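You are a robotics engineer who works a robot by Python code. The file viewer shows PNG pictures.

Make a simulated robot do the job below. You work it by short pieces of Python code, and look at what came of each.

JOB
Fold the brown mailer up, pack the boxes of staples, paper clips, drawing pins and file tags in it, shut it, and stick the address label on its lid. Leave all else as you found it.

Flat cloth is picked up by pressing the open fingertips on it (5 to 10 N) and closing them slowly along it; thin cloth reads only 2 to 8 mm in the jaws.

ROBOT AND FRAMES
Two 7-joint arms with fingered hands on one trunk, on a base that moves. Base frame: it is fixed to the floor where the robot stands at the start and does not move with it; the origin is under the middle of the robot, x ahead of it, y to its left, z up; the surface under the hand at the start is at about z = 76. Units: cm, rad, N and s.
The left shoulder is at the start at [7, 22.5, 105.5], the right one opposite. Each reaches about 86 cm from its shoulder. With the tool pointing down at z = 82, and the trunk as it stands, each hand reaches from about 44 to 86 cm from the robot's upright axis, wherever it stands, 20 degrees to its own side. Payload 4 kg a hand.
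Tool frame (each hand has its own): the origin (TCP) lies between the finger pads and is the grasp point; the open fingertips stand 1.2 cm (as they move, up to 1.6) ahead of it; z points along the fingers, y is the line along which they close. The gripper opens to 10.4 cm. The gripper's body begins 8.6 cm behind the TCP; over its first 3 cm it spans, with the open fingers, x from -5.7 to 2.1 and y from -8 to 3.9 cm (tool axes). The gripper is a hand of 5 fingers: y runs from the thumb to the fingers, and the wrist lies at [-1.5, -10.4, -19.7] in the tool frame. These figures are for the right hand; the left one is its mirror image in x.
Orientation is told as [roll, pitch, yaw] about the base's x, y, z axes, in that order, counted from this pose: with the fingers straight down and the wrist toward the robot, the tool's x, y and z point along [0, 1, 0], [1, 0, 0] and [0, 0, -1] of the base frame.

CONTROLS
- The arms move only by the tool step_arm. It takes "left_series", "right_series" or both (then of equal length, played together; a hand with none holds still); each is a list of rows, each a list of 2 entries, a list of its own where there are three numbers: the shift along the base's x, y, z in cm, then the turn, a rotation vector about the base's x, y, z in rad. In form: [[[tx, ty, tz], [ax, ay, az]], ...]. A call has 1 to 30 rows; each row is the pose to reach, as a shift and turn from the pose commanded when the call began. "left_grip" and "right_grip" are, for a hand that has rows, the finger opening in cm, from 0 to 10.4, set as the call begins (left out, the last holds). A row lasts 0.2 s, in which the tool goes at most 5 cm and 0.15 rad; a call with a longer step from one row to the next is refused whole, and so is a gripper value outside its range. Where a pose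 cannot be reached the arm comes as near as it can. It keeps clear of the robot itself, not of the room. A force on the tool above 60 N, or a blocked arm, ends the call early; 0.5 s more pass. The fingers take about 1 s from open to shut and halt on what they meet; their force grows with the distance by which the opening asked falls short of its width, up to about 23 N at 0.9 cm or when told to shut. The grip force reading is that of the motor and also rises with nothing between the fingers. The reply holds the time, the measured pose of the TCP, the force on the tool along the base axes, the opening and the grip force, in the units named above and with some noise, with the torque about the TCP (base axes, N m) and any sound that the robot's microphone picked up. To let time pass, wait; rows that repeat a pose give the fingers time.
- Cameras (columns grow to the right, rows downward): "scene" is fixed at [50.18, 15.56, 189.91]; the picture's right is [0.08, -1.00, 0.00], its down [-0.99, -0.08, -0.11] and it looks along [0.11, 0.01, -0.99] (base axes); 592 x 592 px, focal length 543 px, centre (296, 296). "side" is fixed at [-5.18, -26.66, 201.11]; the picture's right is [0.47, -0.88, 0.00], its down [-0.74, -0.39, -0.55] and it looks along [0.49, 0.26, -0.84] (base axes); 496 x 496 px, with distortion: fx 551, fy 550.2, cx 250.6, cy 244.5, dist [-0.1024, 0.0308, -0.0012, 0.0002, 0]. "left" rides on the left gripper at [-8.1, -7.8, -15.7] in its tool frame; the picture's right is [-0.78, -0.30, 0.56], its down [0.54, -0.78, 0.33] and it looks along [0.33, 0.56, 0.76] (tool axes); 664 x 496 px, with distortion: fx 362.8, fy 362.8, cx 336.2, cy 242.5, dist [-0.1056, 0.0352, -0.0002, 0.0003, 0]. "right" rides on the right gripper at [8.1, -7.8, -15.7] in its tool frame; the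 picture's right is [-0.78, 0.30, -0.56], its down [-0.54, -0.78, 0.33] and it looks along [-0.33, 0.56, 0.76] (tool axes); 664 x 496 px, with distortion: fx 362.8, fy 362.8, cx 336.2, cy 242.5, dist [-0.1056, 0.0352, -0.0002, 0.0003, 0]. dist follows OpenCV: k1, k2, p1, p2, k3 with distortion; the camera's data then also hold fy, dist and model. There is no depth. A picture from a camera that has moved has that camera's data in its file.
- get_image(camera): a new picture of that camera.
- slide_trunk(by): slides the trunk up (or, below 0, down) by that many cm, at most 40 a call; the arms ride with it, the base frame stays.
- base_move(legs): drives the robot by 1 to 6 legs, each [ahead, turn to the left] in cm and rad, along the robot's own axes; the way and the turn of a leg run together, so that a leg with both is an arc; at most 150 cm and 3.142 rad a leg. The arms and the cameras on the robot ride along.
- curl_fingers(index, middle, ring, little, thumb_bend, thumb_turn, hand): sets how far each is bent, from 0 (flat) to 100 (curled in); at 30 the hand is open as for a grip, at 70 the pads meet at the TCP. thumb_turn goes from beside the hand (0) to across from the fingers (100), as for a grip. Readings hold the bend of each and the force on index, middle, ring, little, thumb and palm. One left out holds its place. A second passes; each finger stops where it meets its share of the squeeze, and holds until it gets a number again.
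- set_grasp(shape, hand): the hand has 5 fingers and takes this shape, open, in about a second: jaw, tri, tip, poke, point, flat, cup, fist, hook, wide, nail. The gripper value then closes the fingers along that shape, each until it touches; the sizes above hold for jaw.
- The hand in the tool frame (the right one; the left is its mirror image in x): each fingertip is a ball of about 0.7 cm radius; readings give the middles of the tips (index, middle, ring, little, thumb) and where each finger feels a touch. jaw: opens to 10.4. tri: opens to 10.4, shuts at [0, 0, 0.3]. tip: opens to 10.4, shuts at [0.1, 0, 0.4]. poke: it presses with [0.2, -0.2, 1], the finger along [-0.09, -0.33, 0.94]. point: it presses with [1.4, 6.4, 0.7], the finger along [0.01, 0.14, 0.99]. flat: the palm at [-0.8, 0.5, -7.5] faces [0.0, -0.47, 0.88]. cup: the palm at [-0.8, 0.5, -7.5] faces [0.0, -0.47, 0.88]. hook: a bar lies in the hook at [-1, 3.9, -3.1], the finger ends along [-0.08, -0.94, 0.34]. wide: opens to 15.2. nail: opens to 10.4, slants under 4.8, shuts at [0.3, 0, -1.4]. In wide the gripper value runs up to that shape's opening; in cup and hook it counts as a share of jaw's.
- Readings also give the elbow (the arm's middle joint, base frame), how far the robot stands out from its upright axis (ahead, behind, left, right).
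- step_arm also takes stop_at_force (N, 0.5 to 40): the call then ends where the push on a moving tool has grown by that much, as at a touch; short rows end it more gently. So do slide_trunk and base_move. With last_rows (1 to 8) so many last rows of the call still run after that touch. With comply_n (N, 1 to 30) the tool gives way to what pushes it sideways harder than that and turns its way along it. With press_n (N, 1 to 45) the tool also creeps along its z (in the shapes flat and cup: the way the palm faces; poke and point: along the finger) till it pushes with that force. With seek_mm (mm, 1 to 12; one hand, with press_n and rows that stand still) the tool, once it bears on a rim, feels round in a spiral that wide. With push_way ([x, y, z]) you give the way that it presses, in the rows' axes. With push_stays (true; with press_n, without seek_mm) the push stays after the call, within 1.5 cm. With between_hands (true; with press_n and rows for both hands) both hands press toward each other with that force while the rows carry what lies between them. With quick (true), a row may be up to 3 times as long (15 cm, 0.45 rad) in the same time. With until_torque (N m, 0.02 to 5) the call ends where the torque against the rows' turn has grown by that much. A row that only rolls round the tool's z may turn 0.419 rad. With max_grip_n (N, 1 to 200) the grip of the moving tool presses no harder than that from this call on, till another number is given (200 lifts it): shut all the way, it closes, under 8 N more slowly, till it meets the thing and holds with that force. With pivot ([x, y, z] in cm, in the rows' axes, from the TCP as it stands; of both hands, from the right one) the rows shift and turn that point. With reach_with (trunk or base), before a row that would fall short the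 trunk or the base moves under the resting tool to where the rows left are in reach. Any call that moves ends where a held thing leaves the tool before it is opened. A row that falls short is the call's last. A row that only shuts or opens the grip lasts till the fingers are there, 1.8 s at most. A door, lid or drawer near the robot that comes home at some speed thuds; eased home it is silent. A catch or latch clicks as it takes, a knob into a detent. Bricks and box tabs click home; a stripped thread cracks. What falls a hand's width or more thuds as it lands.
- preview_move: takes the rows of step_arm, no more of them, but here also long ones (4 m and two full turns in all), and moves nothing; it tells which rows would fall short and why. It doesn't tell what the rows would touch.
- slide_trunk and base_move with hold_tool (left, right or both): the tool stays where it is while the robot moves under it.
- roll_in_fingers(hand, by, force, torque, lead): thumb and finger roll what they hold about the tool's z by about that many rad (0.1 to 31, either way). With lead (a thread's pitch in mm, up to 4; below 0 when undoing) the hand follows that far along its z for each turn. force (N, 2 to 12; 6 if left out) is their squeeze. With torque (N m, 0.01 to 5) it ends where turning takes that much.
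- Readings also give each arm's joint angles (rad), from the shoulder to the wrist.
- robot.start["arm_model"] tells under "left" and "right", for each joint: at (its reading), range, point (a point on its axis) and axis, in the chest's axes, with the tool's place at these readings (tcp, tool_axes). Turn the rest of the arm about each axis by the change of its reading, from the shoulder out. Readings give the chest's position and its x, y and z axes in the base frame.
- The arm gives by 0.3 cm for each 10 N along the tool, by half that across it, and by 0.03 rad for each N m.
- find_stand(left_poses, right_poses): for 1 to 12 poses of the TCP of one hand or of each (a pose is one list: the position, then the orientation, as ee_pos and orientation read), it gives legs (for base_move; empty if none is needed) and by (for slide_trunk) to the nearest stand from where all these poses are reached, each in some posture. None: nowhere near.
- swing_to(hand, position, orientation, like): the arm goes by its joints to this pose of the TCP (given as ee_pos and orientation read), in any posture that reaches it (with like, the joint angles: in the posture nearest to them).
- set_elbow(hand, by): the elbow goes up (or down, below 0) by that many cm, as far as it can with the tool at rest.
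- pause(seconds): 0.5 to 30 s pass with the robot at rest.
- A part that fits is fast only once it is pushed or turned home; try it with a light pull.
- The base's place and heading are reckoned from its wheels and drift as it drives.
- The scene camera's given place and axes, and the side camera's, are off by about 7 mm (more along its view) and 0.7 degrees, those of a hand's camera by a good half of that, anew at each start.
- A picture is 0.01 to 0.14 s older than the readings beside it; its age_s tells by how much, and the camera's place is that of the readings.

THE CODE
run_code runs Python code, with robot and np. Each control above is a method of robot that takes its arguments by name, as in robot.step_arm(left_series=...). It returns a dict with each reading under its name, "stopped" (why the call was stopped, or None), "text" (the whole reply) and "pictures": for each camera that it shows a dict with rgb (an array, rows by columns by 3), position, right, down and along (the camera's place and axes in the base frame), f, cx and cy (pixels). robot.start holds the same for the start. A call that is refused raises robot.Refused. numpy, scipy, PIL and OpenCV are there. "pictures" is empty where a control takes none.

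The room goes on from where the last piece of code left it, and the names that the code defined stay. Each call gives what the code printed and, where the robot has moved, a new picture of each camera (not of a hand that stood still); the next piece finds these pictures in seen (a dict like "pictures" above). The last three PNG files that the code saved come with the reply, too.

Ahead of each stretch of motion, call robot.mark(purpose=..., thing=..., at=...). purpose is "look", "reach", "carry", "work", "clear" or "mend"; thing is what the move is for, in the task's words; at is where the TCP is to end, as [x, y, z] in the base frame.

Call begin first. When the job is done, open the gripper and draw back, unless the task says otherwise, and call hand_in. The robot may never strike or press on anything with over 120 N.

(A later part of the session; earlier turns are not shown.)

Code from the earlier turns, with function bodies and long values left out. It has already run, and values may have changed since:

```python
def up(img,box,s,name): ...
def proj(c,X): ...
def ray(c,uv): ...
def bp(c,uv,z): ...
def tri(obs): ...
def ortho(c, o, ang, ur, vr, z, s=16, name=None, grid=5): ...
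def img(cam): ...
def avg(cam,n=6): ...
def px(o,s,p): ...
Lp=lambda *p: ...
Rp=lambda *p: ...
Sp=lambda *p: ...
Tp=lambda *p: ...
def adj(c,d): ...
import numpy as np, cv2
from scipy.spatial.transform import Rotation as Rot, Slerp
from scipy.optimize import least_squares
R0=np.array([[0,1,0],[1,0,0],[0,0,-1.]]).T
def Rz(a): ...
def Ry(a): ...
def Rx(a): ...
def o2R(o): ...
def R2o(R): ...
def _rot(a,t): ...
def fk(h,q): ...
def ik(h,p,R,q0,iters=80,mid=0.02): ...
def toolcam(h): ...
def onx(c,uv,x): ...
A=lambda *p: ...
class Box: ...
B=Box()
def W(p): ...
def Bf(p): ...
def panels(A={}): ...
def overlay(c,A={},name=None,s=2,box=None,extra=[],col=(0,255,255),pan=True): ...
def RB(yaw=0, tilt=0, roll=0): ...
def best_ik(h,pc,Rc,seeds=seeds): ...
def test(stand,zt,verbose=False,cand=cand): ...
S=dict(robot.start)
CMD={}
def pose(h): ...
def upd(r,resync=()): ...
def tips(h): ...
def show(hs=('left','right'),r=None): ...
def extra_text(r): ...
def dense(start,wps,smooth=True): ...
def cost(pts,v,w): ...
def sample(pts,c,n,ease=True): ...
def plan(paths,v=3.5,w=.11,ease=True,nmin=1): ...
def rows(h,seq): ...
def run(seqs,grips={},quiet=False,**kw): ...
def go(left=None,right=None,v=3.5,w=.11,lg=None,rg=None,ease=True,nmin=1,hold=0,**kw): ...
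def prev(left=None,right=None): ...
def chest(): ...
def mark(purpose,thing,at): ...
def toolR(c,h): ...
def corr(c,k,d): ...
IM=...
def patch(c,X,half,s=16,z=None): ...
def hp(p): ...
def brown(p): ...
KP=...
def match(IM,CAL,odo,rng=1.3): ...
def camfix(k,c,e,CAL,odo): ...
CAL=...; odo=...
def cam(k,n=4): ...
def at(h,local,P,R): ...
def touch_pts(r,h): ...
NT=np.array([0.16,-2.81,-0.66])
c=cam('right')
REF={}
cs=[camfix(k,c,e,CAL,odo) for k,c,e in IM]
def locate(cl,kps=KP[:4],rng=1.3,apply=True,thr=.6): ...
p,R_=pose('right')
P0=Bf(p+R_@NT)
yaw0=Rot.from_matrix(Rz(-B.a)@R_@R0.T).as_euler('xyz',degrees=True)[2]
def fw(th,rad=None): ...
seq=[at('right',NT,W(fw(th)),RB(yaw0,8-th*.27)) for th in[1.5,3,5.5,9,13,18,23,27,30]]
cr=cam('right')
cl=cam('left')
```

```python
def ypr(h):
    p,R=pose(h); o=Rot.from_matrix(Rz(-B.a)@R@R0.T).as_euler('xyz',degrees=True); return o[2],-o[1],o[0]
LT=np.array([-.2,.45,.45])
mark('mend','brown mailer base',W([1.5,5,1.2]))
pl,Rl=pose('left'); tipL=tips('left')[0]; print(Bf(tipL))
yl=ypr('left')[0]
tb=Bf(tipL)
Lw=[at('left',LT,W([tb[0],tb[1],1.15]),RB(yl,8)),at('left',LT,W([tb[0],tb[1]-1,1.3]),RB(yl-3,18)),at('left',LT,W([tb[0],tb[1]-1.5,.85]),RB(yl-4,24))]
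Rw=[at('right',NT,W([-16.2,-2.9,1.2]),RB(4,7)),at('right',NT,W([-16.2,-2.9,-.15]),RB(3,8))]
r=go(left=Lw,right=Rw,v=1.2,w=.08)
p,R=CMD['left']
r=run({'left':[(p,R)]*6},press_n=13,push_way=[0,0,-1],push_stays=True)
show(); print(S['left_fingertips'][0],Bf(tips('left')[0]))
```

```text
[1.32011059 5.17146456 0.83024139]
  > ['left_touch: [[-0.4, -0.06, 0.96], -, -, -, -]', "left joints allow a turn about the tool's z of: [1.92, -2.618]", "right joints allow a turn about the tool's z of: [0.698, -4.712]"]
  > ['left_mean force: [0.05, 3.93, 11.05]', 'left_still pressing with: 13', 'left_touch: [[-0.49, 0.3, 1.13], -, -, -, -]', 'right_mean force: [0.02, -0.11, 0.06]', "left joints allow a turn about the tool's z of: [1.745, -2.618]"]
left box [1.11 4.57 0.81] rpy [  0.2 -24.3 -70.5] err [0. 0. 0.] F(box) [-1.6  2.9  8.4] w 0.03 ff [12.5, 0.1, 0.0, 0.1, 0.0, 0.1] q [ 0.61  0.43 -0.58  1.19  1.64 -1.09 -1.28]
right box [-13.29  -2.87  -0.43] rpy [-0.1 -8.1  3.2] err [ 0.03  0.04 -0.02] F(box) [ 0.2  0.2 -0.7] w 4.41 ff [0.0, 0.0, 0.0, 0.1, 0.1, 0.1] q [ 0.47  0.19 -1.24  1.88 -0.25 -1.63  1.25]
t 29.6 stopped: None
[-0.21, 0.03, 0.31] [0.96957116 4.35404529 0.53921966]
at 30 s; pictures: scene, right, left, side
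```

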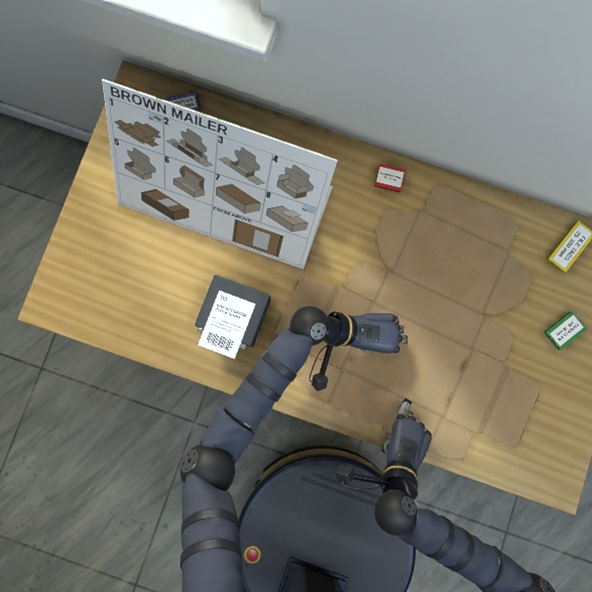

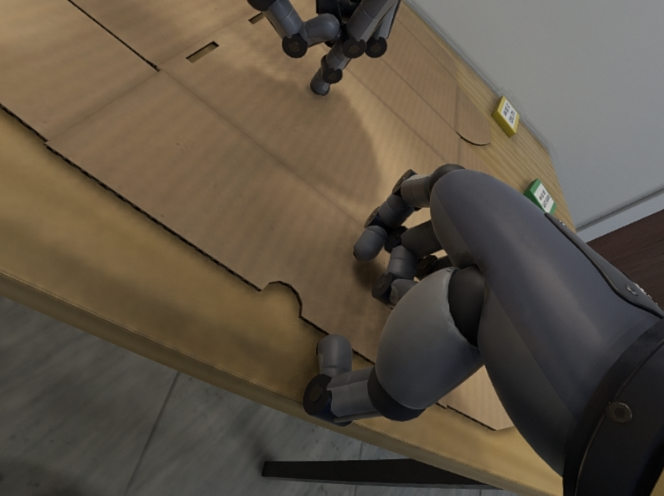

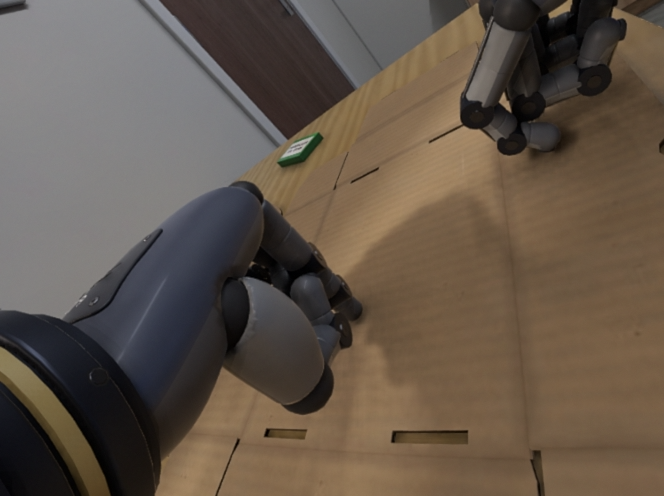

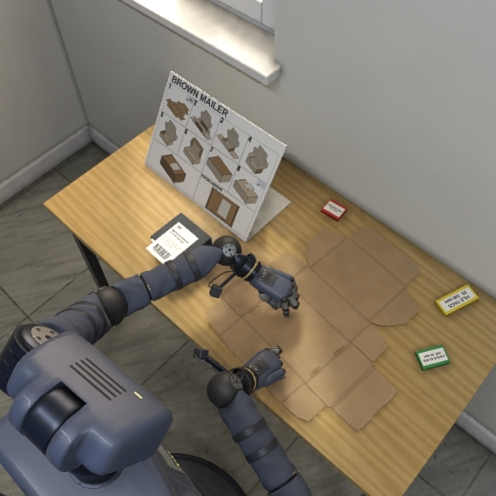

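```python
locate([cam('scene'),cam('left'),cam('right')],KP[:12])
p,R_=pose('right'); P0=Bf(p+R_@NT); print(P0)
Rr=RB(2,8)
mark('work','brown mailer front wall',at('right',NT,W([-14.9,-2.9,3]),Rr)[0])
seq=[at('right',NT,W([P0[0],P0[1],-.3]),Rr)]*2+[at('right',NT,W([u,P0[1],-.33]),Rr) for u in np.linspace(P0[0]+.1,-15.65,4)]
r=run({'right':seq+[seq[-1]]*2},press_n=2,push_way=[0,0,-1])
show(); p,R_=pose('right'); P1=Bf(p+R_@NT); print(P1)
c=cam('right'); up(c['rgb'],(260,270,400,410),8,'a.png')
```

```text
locate n 11 shift [0.02 0.11 0.02] res 0.53
[-16.19318239  -2.97055955  -0.17448204]
  > ['left_mean force: [-0.54, 3.99, 12.03]', 'left_still pressing with: 13', 'left_touch: [[-0.34, 0.42, 1.0], -, -, -, -]', 'right_mean force: [-3.03, 0.9, 2.22]', 'right_touch: [-, -, -, -, [-0.06, -2.83, -0.76]]', "right joints allow a turn about the tool's z of: [0.698, -4.538]"]
left box [1.12 4.33 0.64] rpy [  0.3 -24.4 -70.5] err [ 0.03 -0.13 -0.17] F(box) [-0.9  1.6 10.4] w 0.03 ff [11.3, 0.1, 0.0, 0.0, 0.1, 0.0] q [ 0.61  0.43 -0.58  1.19  1.64 -1.08 -1.29]
right box [-12.81  -2.97  -0.54] rpy [-0.2 -8.2  2.1] err [0. 0. 0.] F(box) [-2.9 -0.1  1.4] w 4.44 ff [0.0, 0.1, 0.0, 0.0, 4.7, 0.0] q [ 0.47  0.18 -1.23  1.87 -0.25 -1.62  1.26]
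t 31.7 stopped: None
[-15.69317569  -2.91092176  -0.28767661]
at 32 s; pictures: scene, right, side, a.png
```

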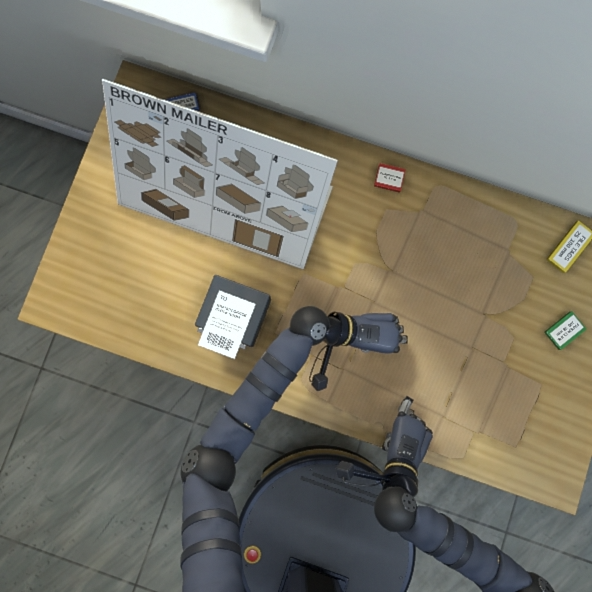

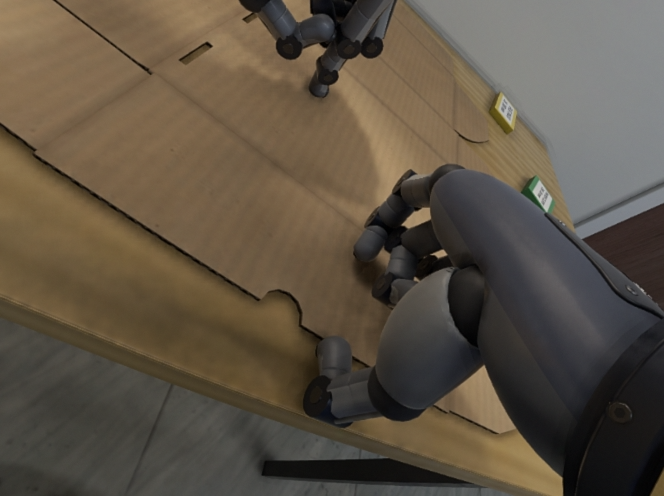

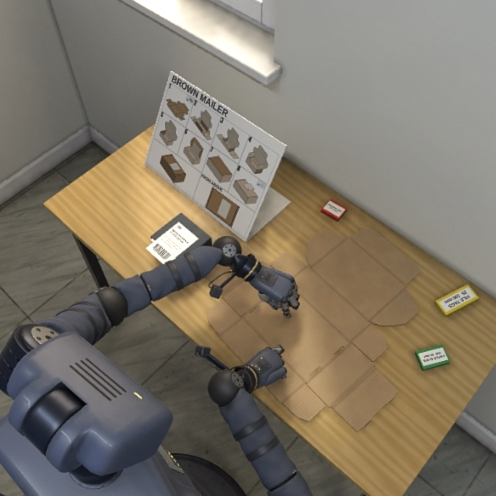

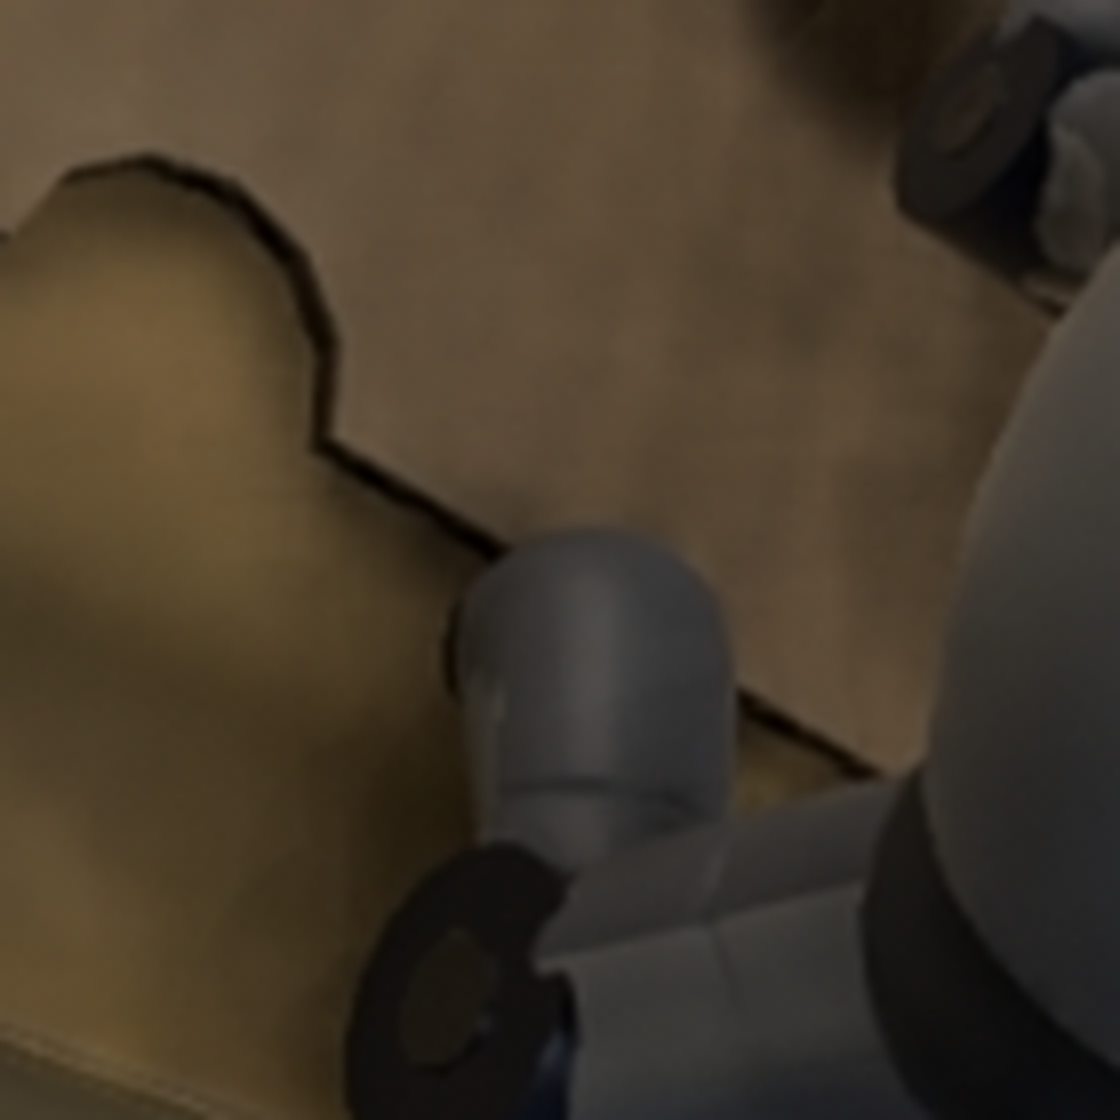

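```python
p,R_=CMD['right']; U=Rz(B.a)[:,0]
seq=[(p,R_)]*2+[(p+np.array([0,0,z])+U*(z*z/15.6),R_) for z in [.1,.2,.32,.45,.6,.8,1.0,1.3,1.6,2.0]]
r=run({'right':seq},press_n=4.5,push_way=U.tolist())
show(); p,R_=pose('right'); P1=Bf(p+R_@NT); print(P1)
c=cam('right'); overlay(c,{},'a.png',2.5,(0,60,520,496))
```

```text
> ['left_still pressing with: 13', 'left_touch: [[-0.35, 0.55, 1.16], -, -, -, -]', 'right_touch: [-, -, -, -, [0.06, -2.51, -0.74]]', "right joints allow a turn about the tool's z of: [0.698, -4.538]"]
left box [1.16 4.21 0.82] rpy [  0.3 -24.6 -70.5] err [ 0.07 -0.25  0.01] F(box) [ 1.4  0.3 13.7] w 0.03 ff [12.9, 0.1, 0.1, 0.0, 0.1, 0.0] q [ 0.61  0.42 -0.57  1.19  1.64 -1.08 -1.29]
right box [-12.72  -3.15   1.12] rpy [-0.2 -8.2  2.1] err [0. 0. 0.] F(box) [-3.1 -0.8 -3.3] w 4.4 ff [0.1, 0.1, 0.1, 0.0, 4.8, 0.1] q [ 0.48  0.18 -1.21  1.9  -0.24 -1.67  1.23]
t 34.6 stopped: None
[-15.60399296  -3.09039022   1.37216273]
at 35 s; pictures: scene, right, side, a.png
```

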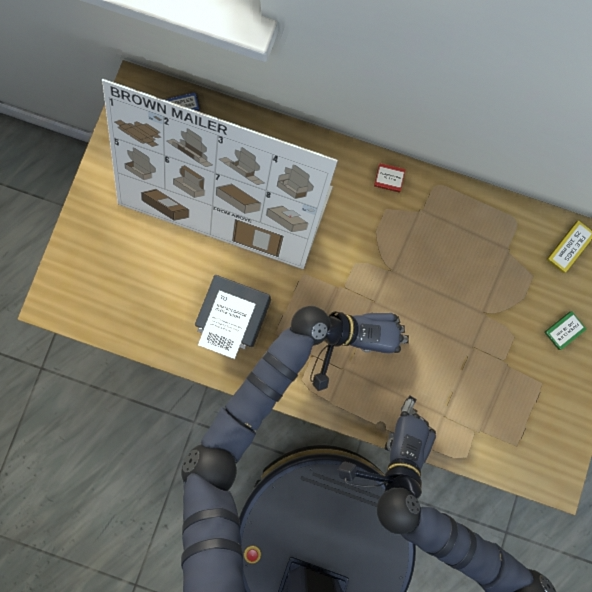

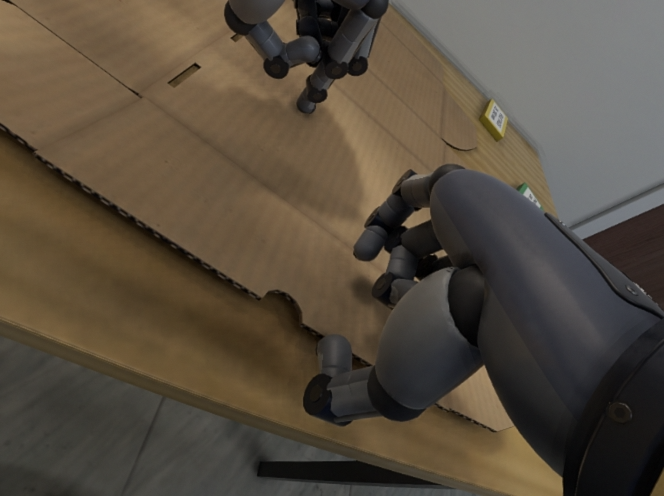

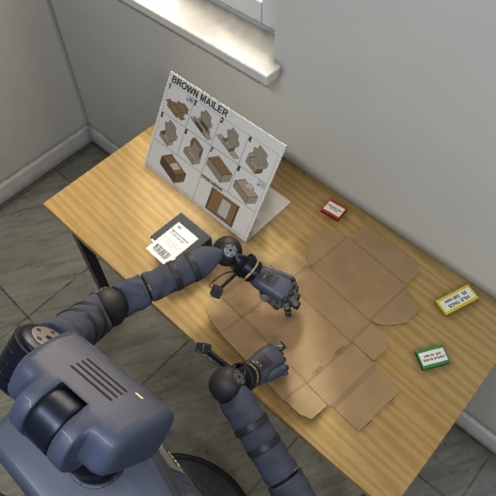

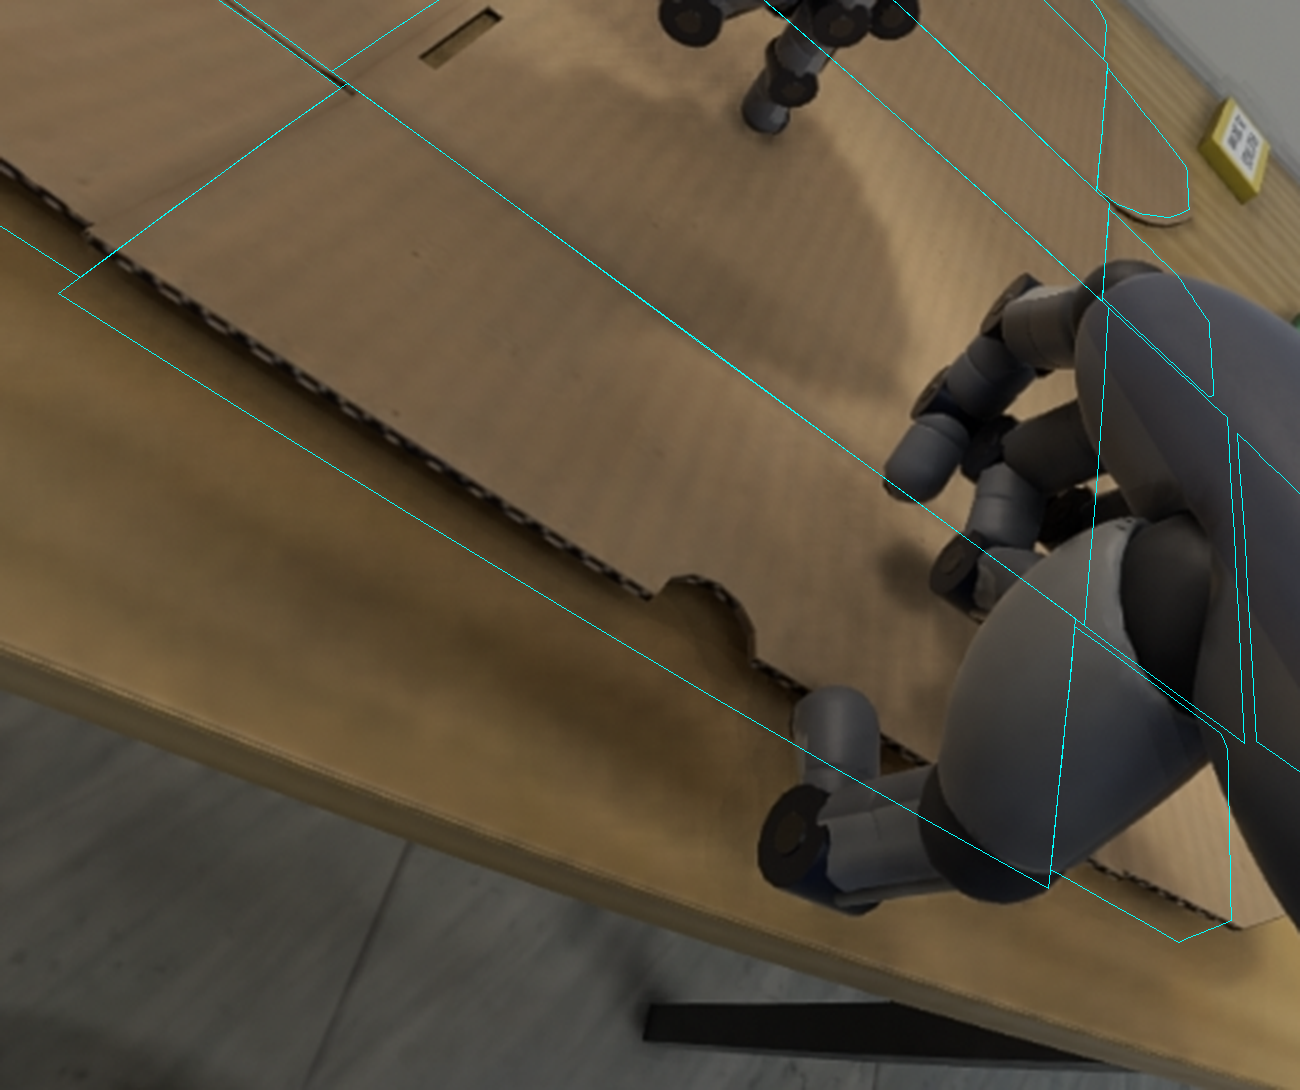

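```python
NT2=np.array([0.1,-2.51,-0.74])
def polar(P,hinge,e0,n0):
    d=P-hinge; return np.hypot(d@e0,d@n0),np.degrees(np.arctan2(d@n0,d@e0))
Zv=np.array([0,0,1.]);Uv=np.array([1.,0,0]);Vv=np.array([0,1.,0])
def fstate():
    p,R=pose('right'); P=Bf(p+R@NT2); r_,th=polar(P,np.array([-7.7,P[1],-.1]),-Uv,Zv)
    F=np.array(S['right_ft_force'])@Rz(B.a); a=np.radians(th); er=-Uv*np.cos(a)+Zv*np.sin(a); et=Uv*np.sin(a)+Zv*np.cos(a)
    print('P',np.round(P,2),'r %.2f th %.1f Fr %.1f Ft %.1f'%(r_,th,F@er,F@et)); return P,r_,th
def farc(th1,tilt1,n,pn=4):
    P,r_,th=fstate(); y,t,_=ypr('right'); p0=CMD['right'][0]
    seq=[]
    for s_ in np.arange(1,n+1)/n:
        a=np.radians(th+(th1-th)*s_); seq.append(at('right',NT2,W([-7.7-r_*np.cos(a),P[1],-.1+r_*np.sin(a)]),RB(y,t+(tilt1-t)*s_)))
    a=np.radians((th+th1)/2); way=Rz(B.a)@(Uv*np.cos(a)-Zv*np.sin(a))
    r=run({'right':seq},press_n=pn,push_way=way.tolist()); fstate(); return r
mark('work','brown mailer front wall',W([-10,-3,5]))
r=farc(30,2,6); r=farc(50,-4,6)
show()
c=cam('right'); overlay(c,{'F':50},'a.png',2.5,(0,60,520,496))
```

```text
P [-15.32  -3.14   1.49] r 7.78 th 11.8 Fr 2.4 Ft -3.9
  > ['left_still pressing with: 13', 'left_touch: [[-0.44, 0.21, 1.04], -, -, -, -]', 'right_touch: [-, -, -, -, [0.41, -2.46, -0.73]]', "right joints allow a turn about the tool's z of: [0.524, -4.363]"]
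P [-14.11  -3.02   4.03] r 7.63 th 32.8 Fr -1.0 Ft -3.7
P [-14.11  -3.02   4.03] r 7.63 th 32.8 Fr -1.0 Ft -3.7
  > ['left_still pressing with: 13', 'left_touch: [[-0.43, 0.21, 0.89], -, -, -, -]', 'right_touch: [-, -, -, -, [0.59, -2.54, -0.94]]', "right joints allow a turn about the tool's z of: [0.349, -4.189]"]
P [-12.48  -3.03   5.62] r 7.45 th 50.1 Fr 0.4 Ft -2.7
left box [1.33 4.14 0.71] rpy [  0.3 -24.6 -70.5] err [ 0.24 -0.32 -0.1 ] F(box) [ 1.3 -0.5 13.9] w 0.03 ff [13.4, 0.0, 0.1, 0.1, 0.0, 0.0] q [ 0.61  0.42 -0.57  1.19  1.64 -1.08 -1.29]
right box [-10.03  -3.05   4.7 ] rpy [0.1 4.1 2. ] err [0. 0. 0.] F(box) [-2.4 -0.8 -1.4] w 4.42 ff [0.1, 0.1, 0.0, 0.1, 5.4, 0.0] q [ 0.58  0.1  -1.01  1.84  0.04 -1.78  1.08]
t 37.9 stopped: None
at 38 s; pictures: scene, right, side, a.png
```

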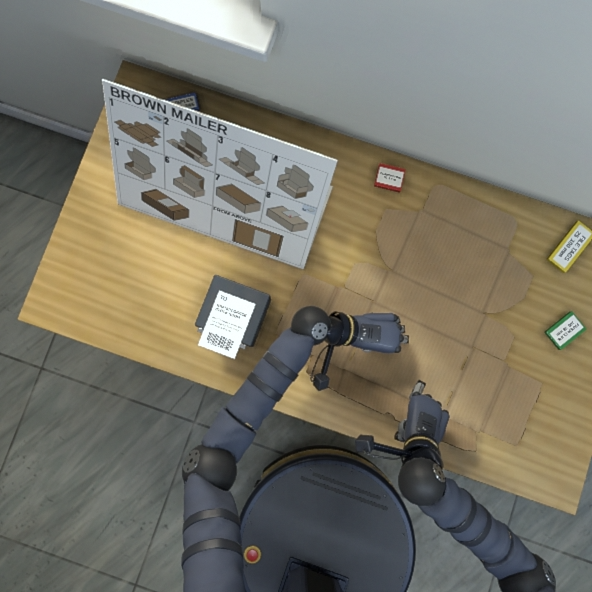

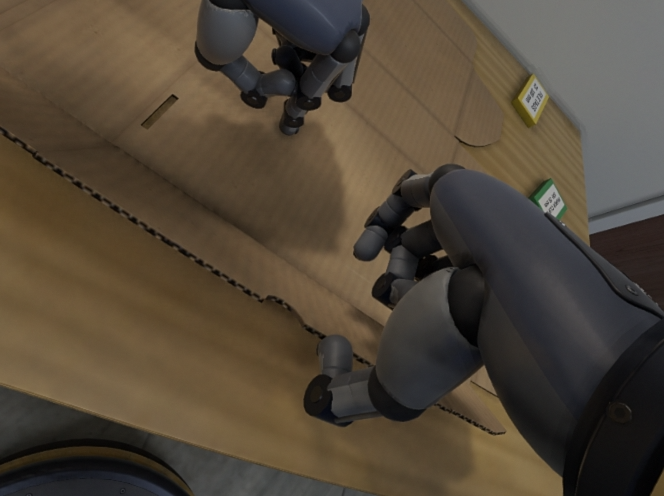

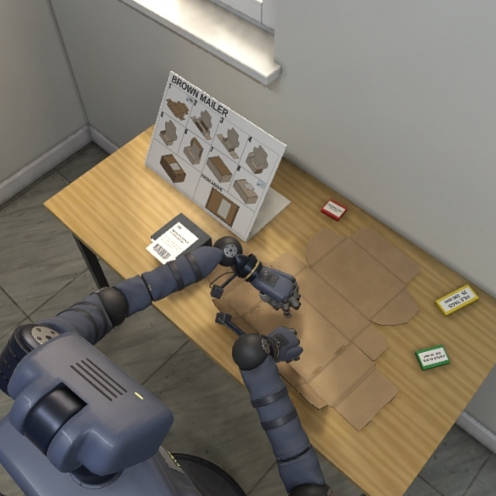

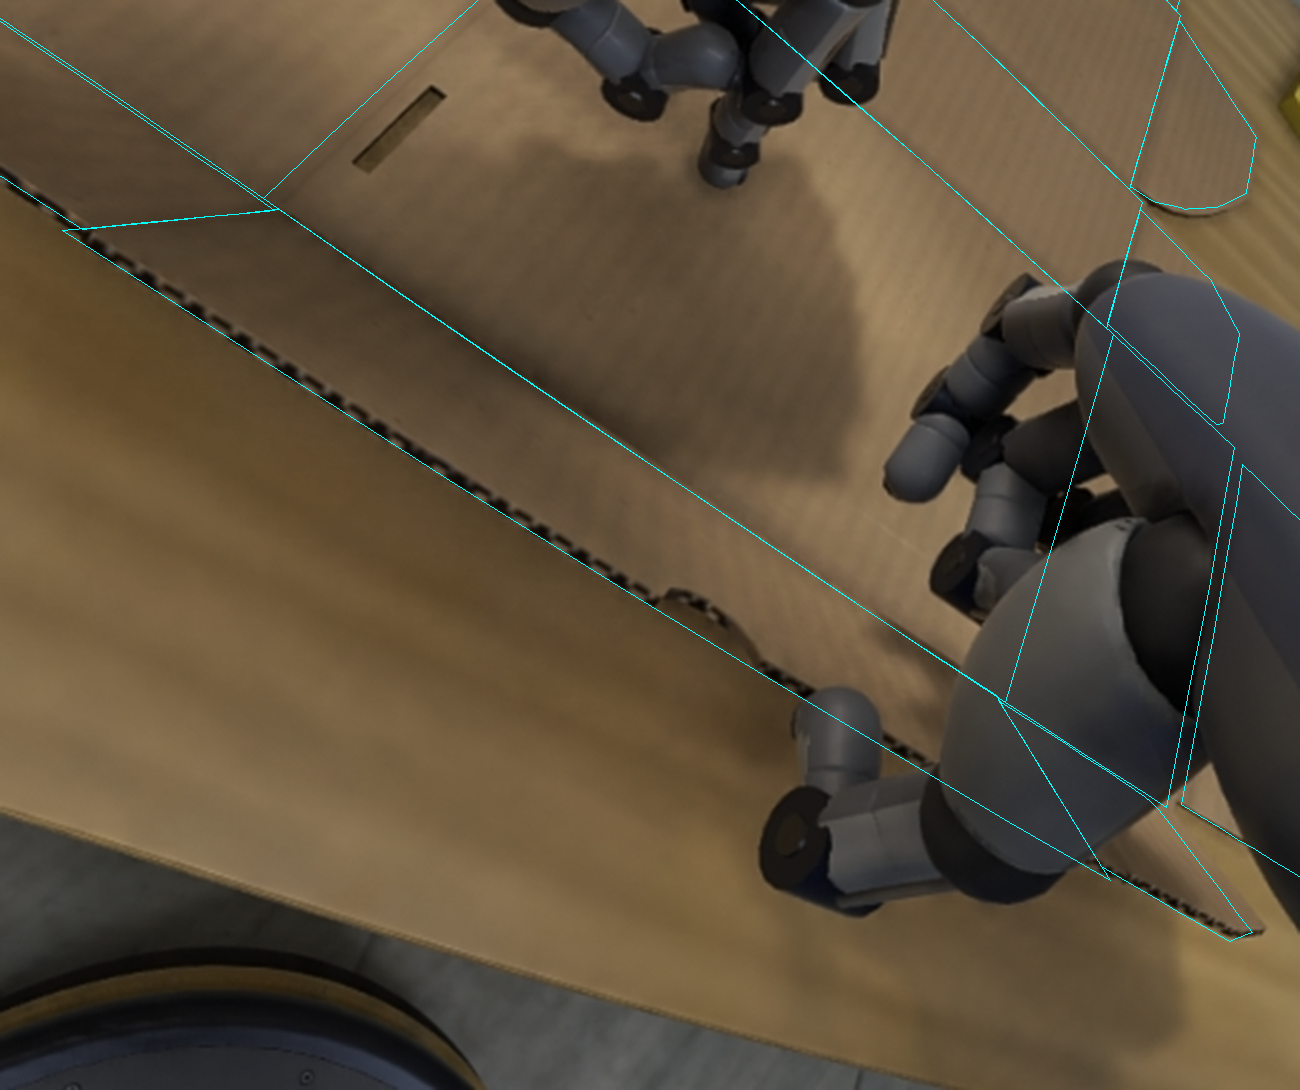

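```python
locate([cam('scene'),cam('left'),cam('right')],KP[:4])
mark('work','brown mailer front wall',W([-2,-3,6]))
r=farc(72,-10,6,3); r=farc(94,-15,6,2.5); r=farc(115,-18,6,2.5)
show()
c=cam('right'); overlay(c,{'F':115},'a.png',2,(0,0,664,496))
c=cam('left'); overlay(c,{'F':115},'b.png',2,(0,0,664,496))
```

```text
locate n 4 shift [ 0.3  -0.33  0.45] res 0.18
P [-12.8   -2.6    5.62] r 7.66 th 48.3 Fr 0.5 Ft -2.7
  > ['left_still pressing with: 13', 'left_touch: [[-0.4, 0.26, 0.87], -, -, -, -]', 'right_touch: [-, -, -, -, [-0.18, -2.49, -0.68]]', "right joints allow a turn about the tool's z of: [0.349, -2.967]"]
P [-10.04  -2.51   7.17] r 7.64 th 72.1 Fr -0.6 Ft -2.6
P [-10.04  -2.51   7.17] r 7.64 th 72.1 Fr -0.6 Ft -2.6
  > ['left_still pressing with: 13', 'left_touch: [[-0.44, 0.45, 1.02], -, -, -, -]', 'right_touch: [-, -, -, -, [-0.16, -2.48, -0.63]]', "right joints allow a turn about the tool's z of: [0.524, -2.443]"]
P [-7.12 -2.58  7.42] r 7.54 th 94.4 Fr -0.9 Ft -2.8
P [-7.12 -2.58  7.42] r 7.54 th 94.4 Fr -0.9 Ft -2.8
  > ['left_still pressing with: 13', 'left_touch: [[-0.29, 0.45, 0.95], -, -, -, -]', 'right_touch: [-, -, -, -, [-0.04, -2.44, -0.73]]', "right joints allow a turn about the tool's z of: [1.222, -1.92]"]
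P [-4.57 -2.63  6.52] r 7.32 th 115.3 Fr 0.3 Ft -2.4
left box [0.89 4.6  0.66] rpy [  0.4 -24.4 -70.9] err [ 0.06 -0.18 -0.15] F(box) [ 0.1  3.3 13.5] w 0.03 ff [12.6, 0.0, 0.1, 0.1, 0.0, 0.1] q [ 0.61  0.42 -0.57  1.19  1.64 -1.08 -1.29]
right box [-2.42 -2.67  5.03] rpy [ 0.2 18.2  1.7] err [0. 0. 0.] F(box) [-2.  -0.9  1.3] w 4.39 ff [0.0, 0.1, 0.1, 0.1, 2.5, 0.0] q [ 0.77 -0.   -0.81  1.4   0.3  -1.73  0.86]
t 43.0 stopped: None
at 43 s; pictures: scene, right, side, a.png, b.png
```

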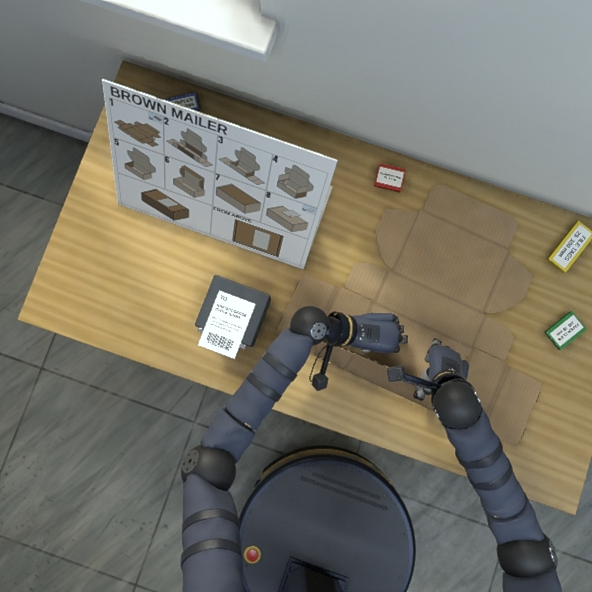

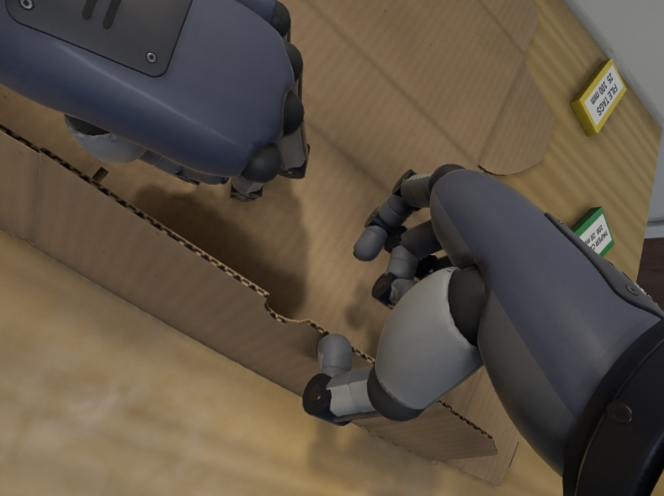

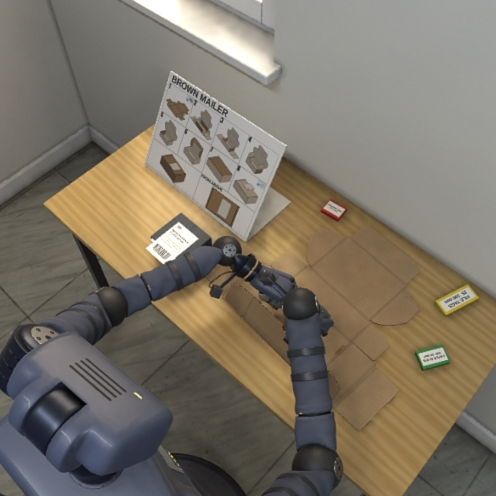

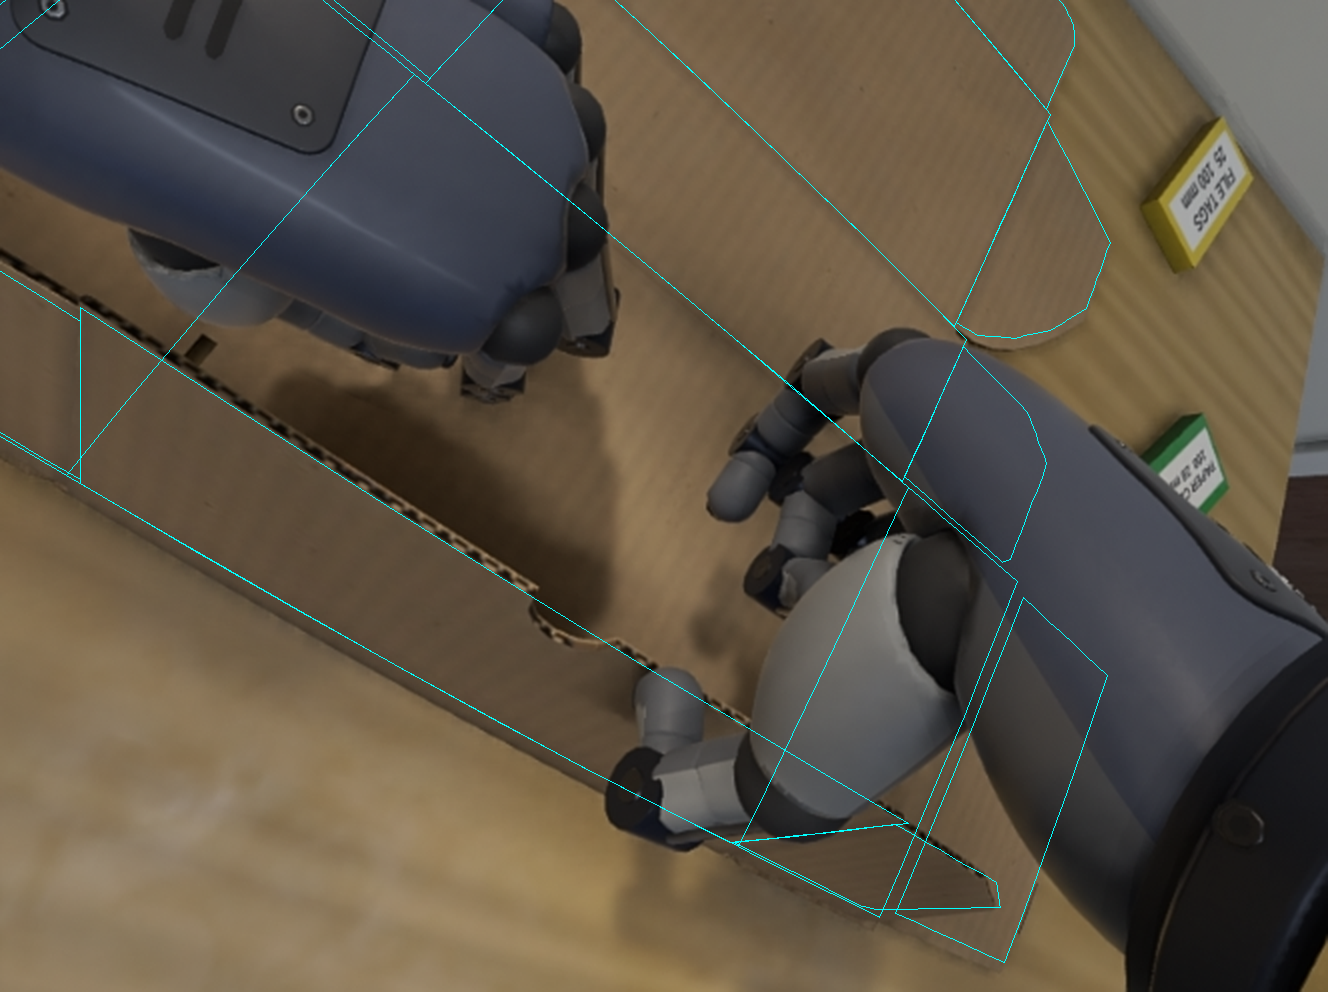

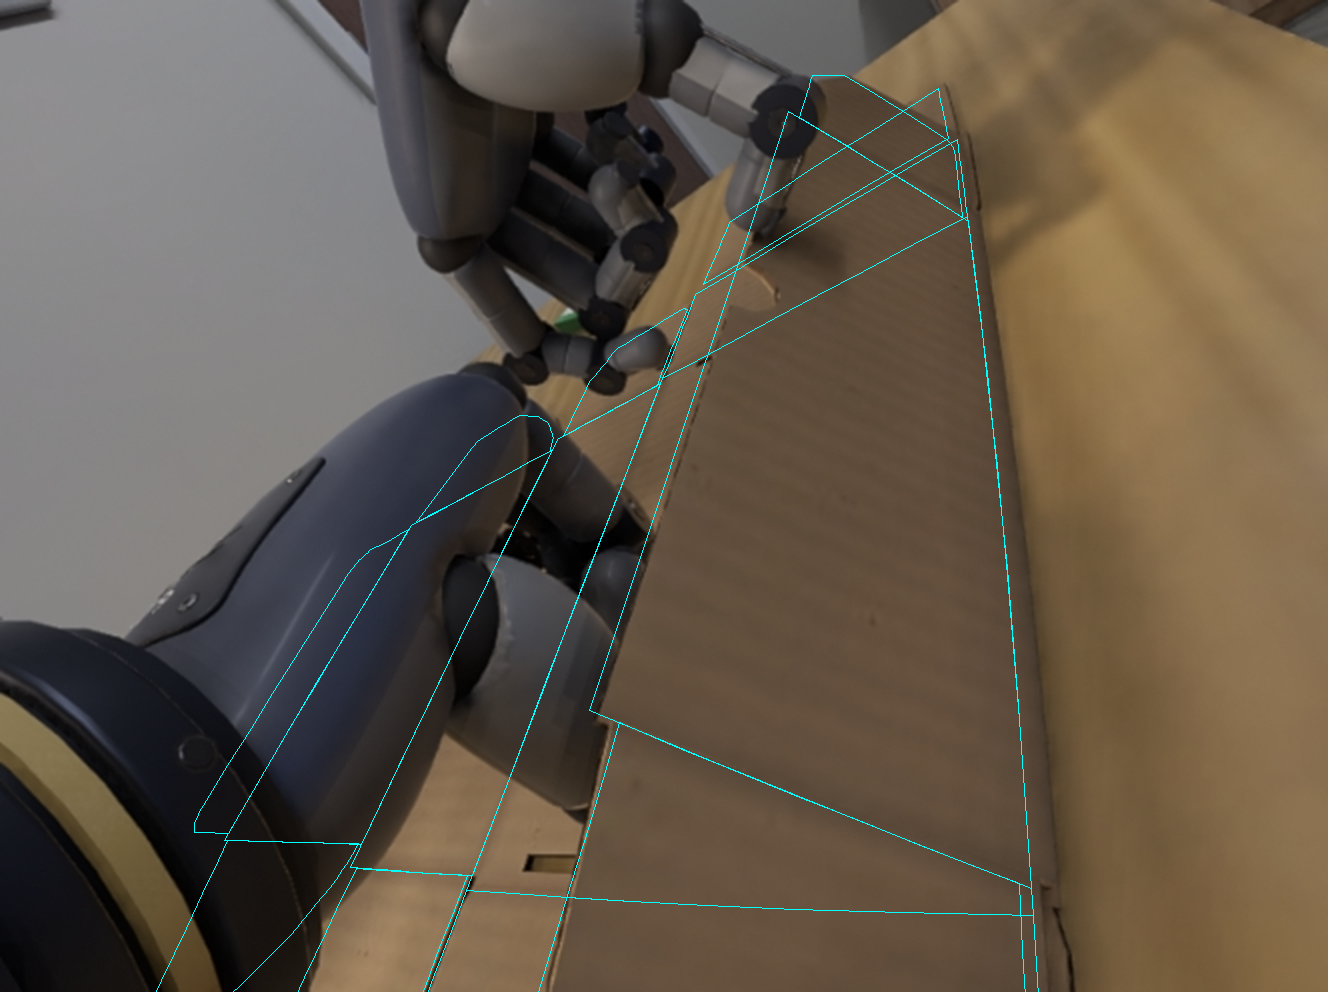

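```python
P,r_,th=fstate(); y,t,_=ypr('right')
mark('clear','brown mailer front wall',W([-6.5,-2.6,6]))
seq=[]
for s_ in np.arange(1,7)/6:
    a=np.radians(th+(82-th)*s_); seq.append(at('right',NT2,W([-7.7-r_*np.cos(a),P[1],-.1+r_*np.sin(a)]),RB(y,t+8*s_)))
r=run({'right':seq}); fstate(); show()
c=cam('right'); overlay(c,{'F':90},'a.png',2,(0,0,664,496))
c=cam('left'); overlay(c,{'F':90},'b.png',2,(0,0,664,496))
```

```text
P [-4.57 -2.63  6.52] r 7.32 th 115.3 Fr 0.3 Ft -2.4
  > ['left_still pressing with: 13', 'left_touch: [[-0.28, 0.47, 1.0], -, -, -, -]', 'right_touch: [-, -, -, -, [0.17, -2.36, -1.21]]', "right joints allow a turn about the tool's z of: [0.524, -2.793]"]
P [-8.75 -2.5   7.1 ] r 7.27 th 81.7 Fr 2.3 Ft -1.0
left box [0.88 4.62 0.66] rpy [  0.3 -24.4 -70.9] err [ 0.05 -0.16 -0.15] F(box) [-1.4  3.6 12.5] w 0.03 ff [12.7, 0.0, 0.0, 0.1, 0.0, 0.0] q [ 0.61  0.43 -0.57  1.19  1.64 -1.09 -1.29]
right box [-6.41 -2.53  5.93] rpy [-0.2 10.1  1.6] err [-0.03  0.13 -0.04] F(box) [-1.3 -0.3  2.1] w 4.39 ff [0.0, 0.0, 0.1, 0.0, 2.4, 0.0] q [ 0.79  0.13 -1.04  1.67  0.33 -1.74  1.11]
t 44.6 stopped: None
at 45 s; pictures: scene, right, side, a.png, b.png
```

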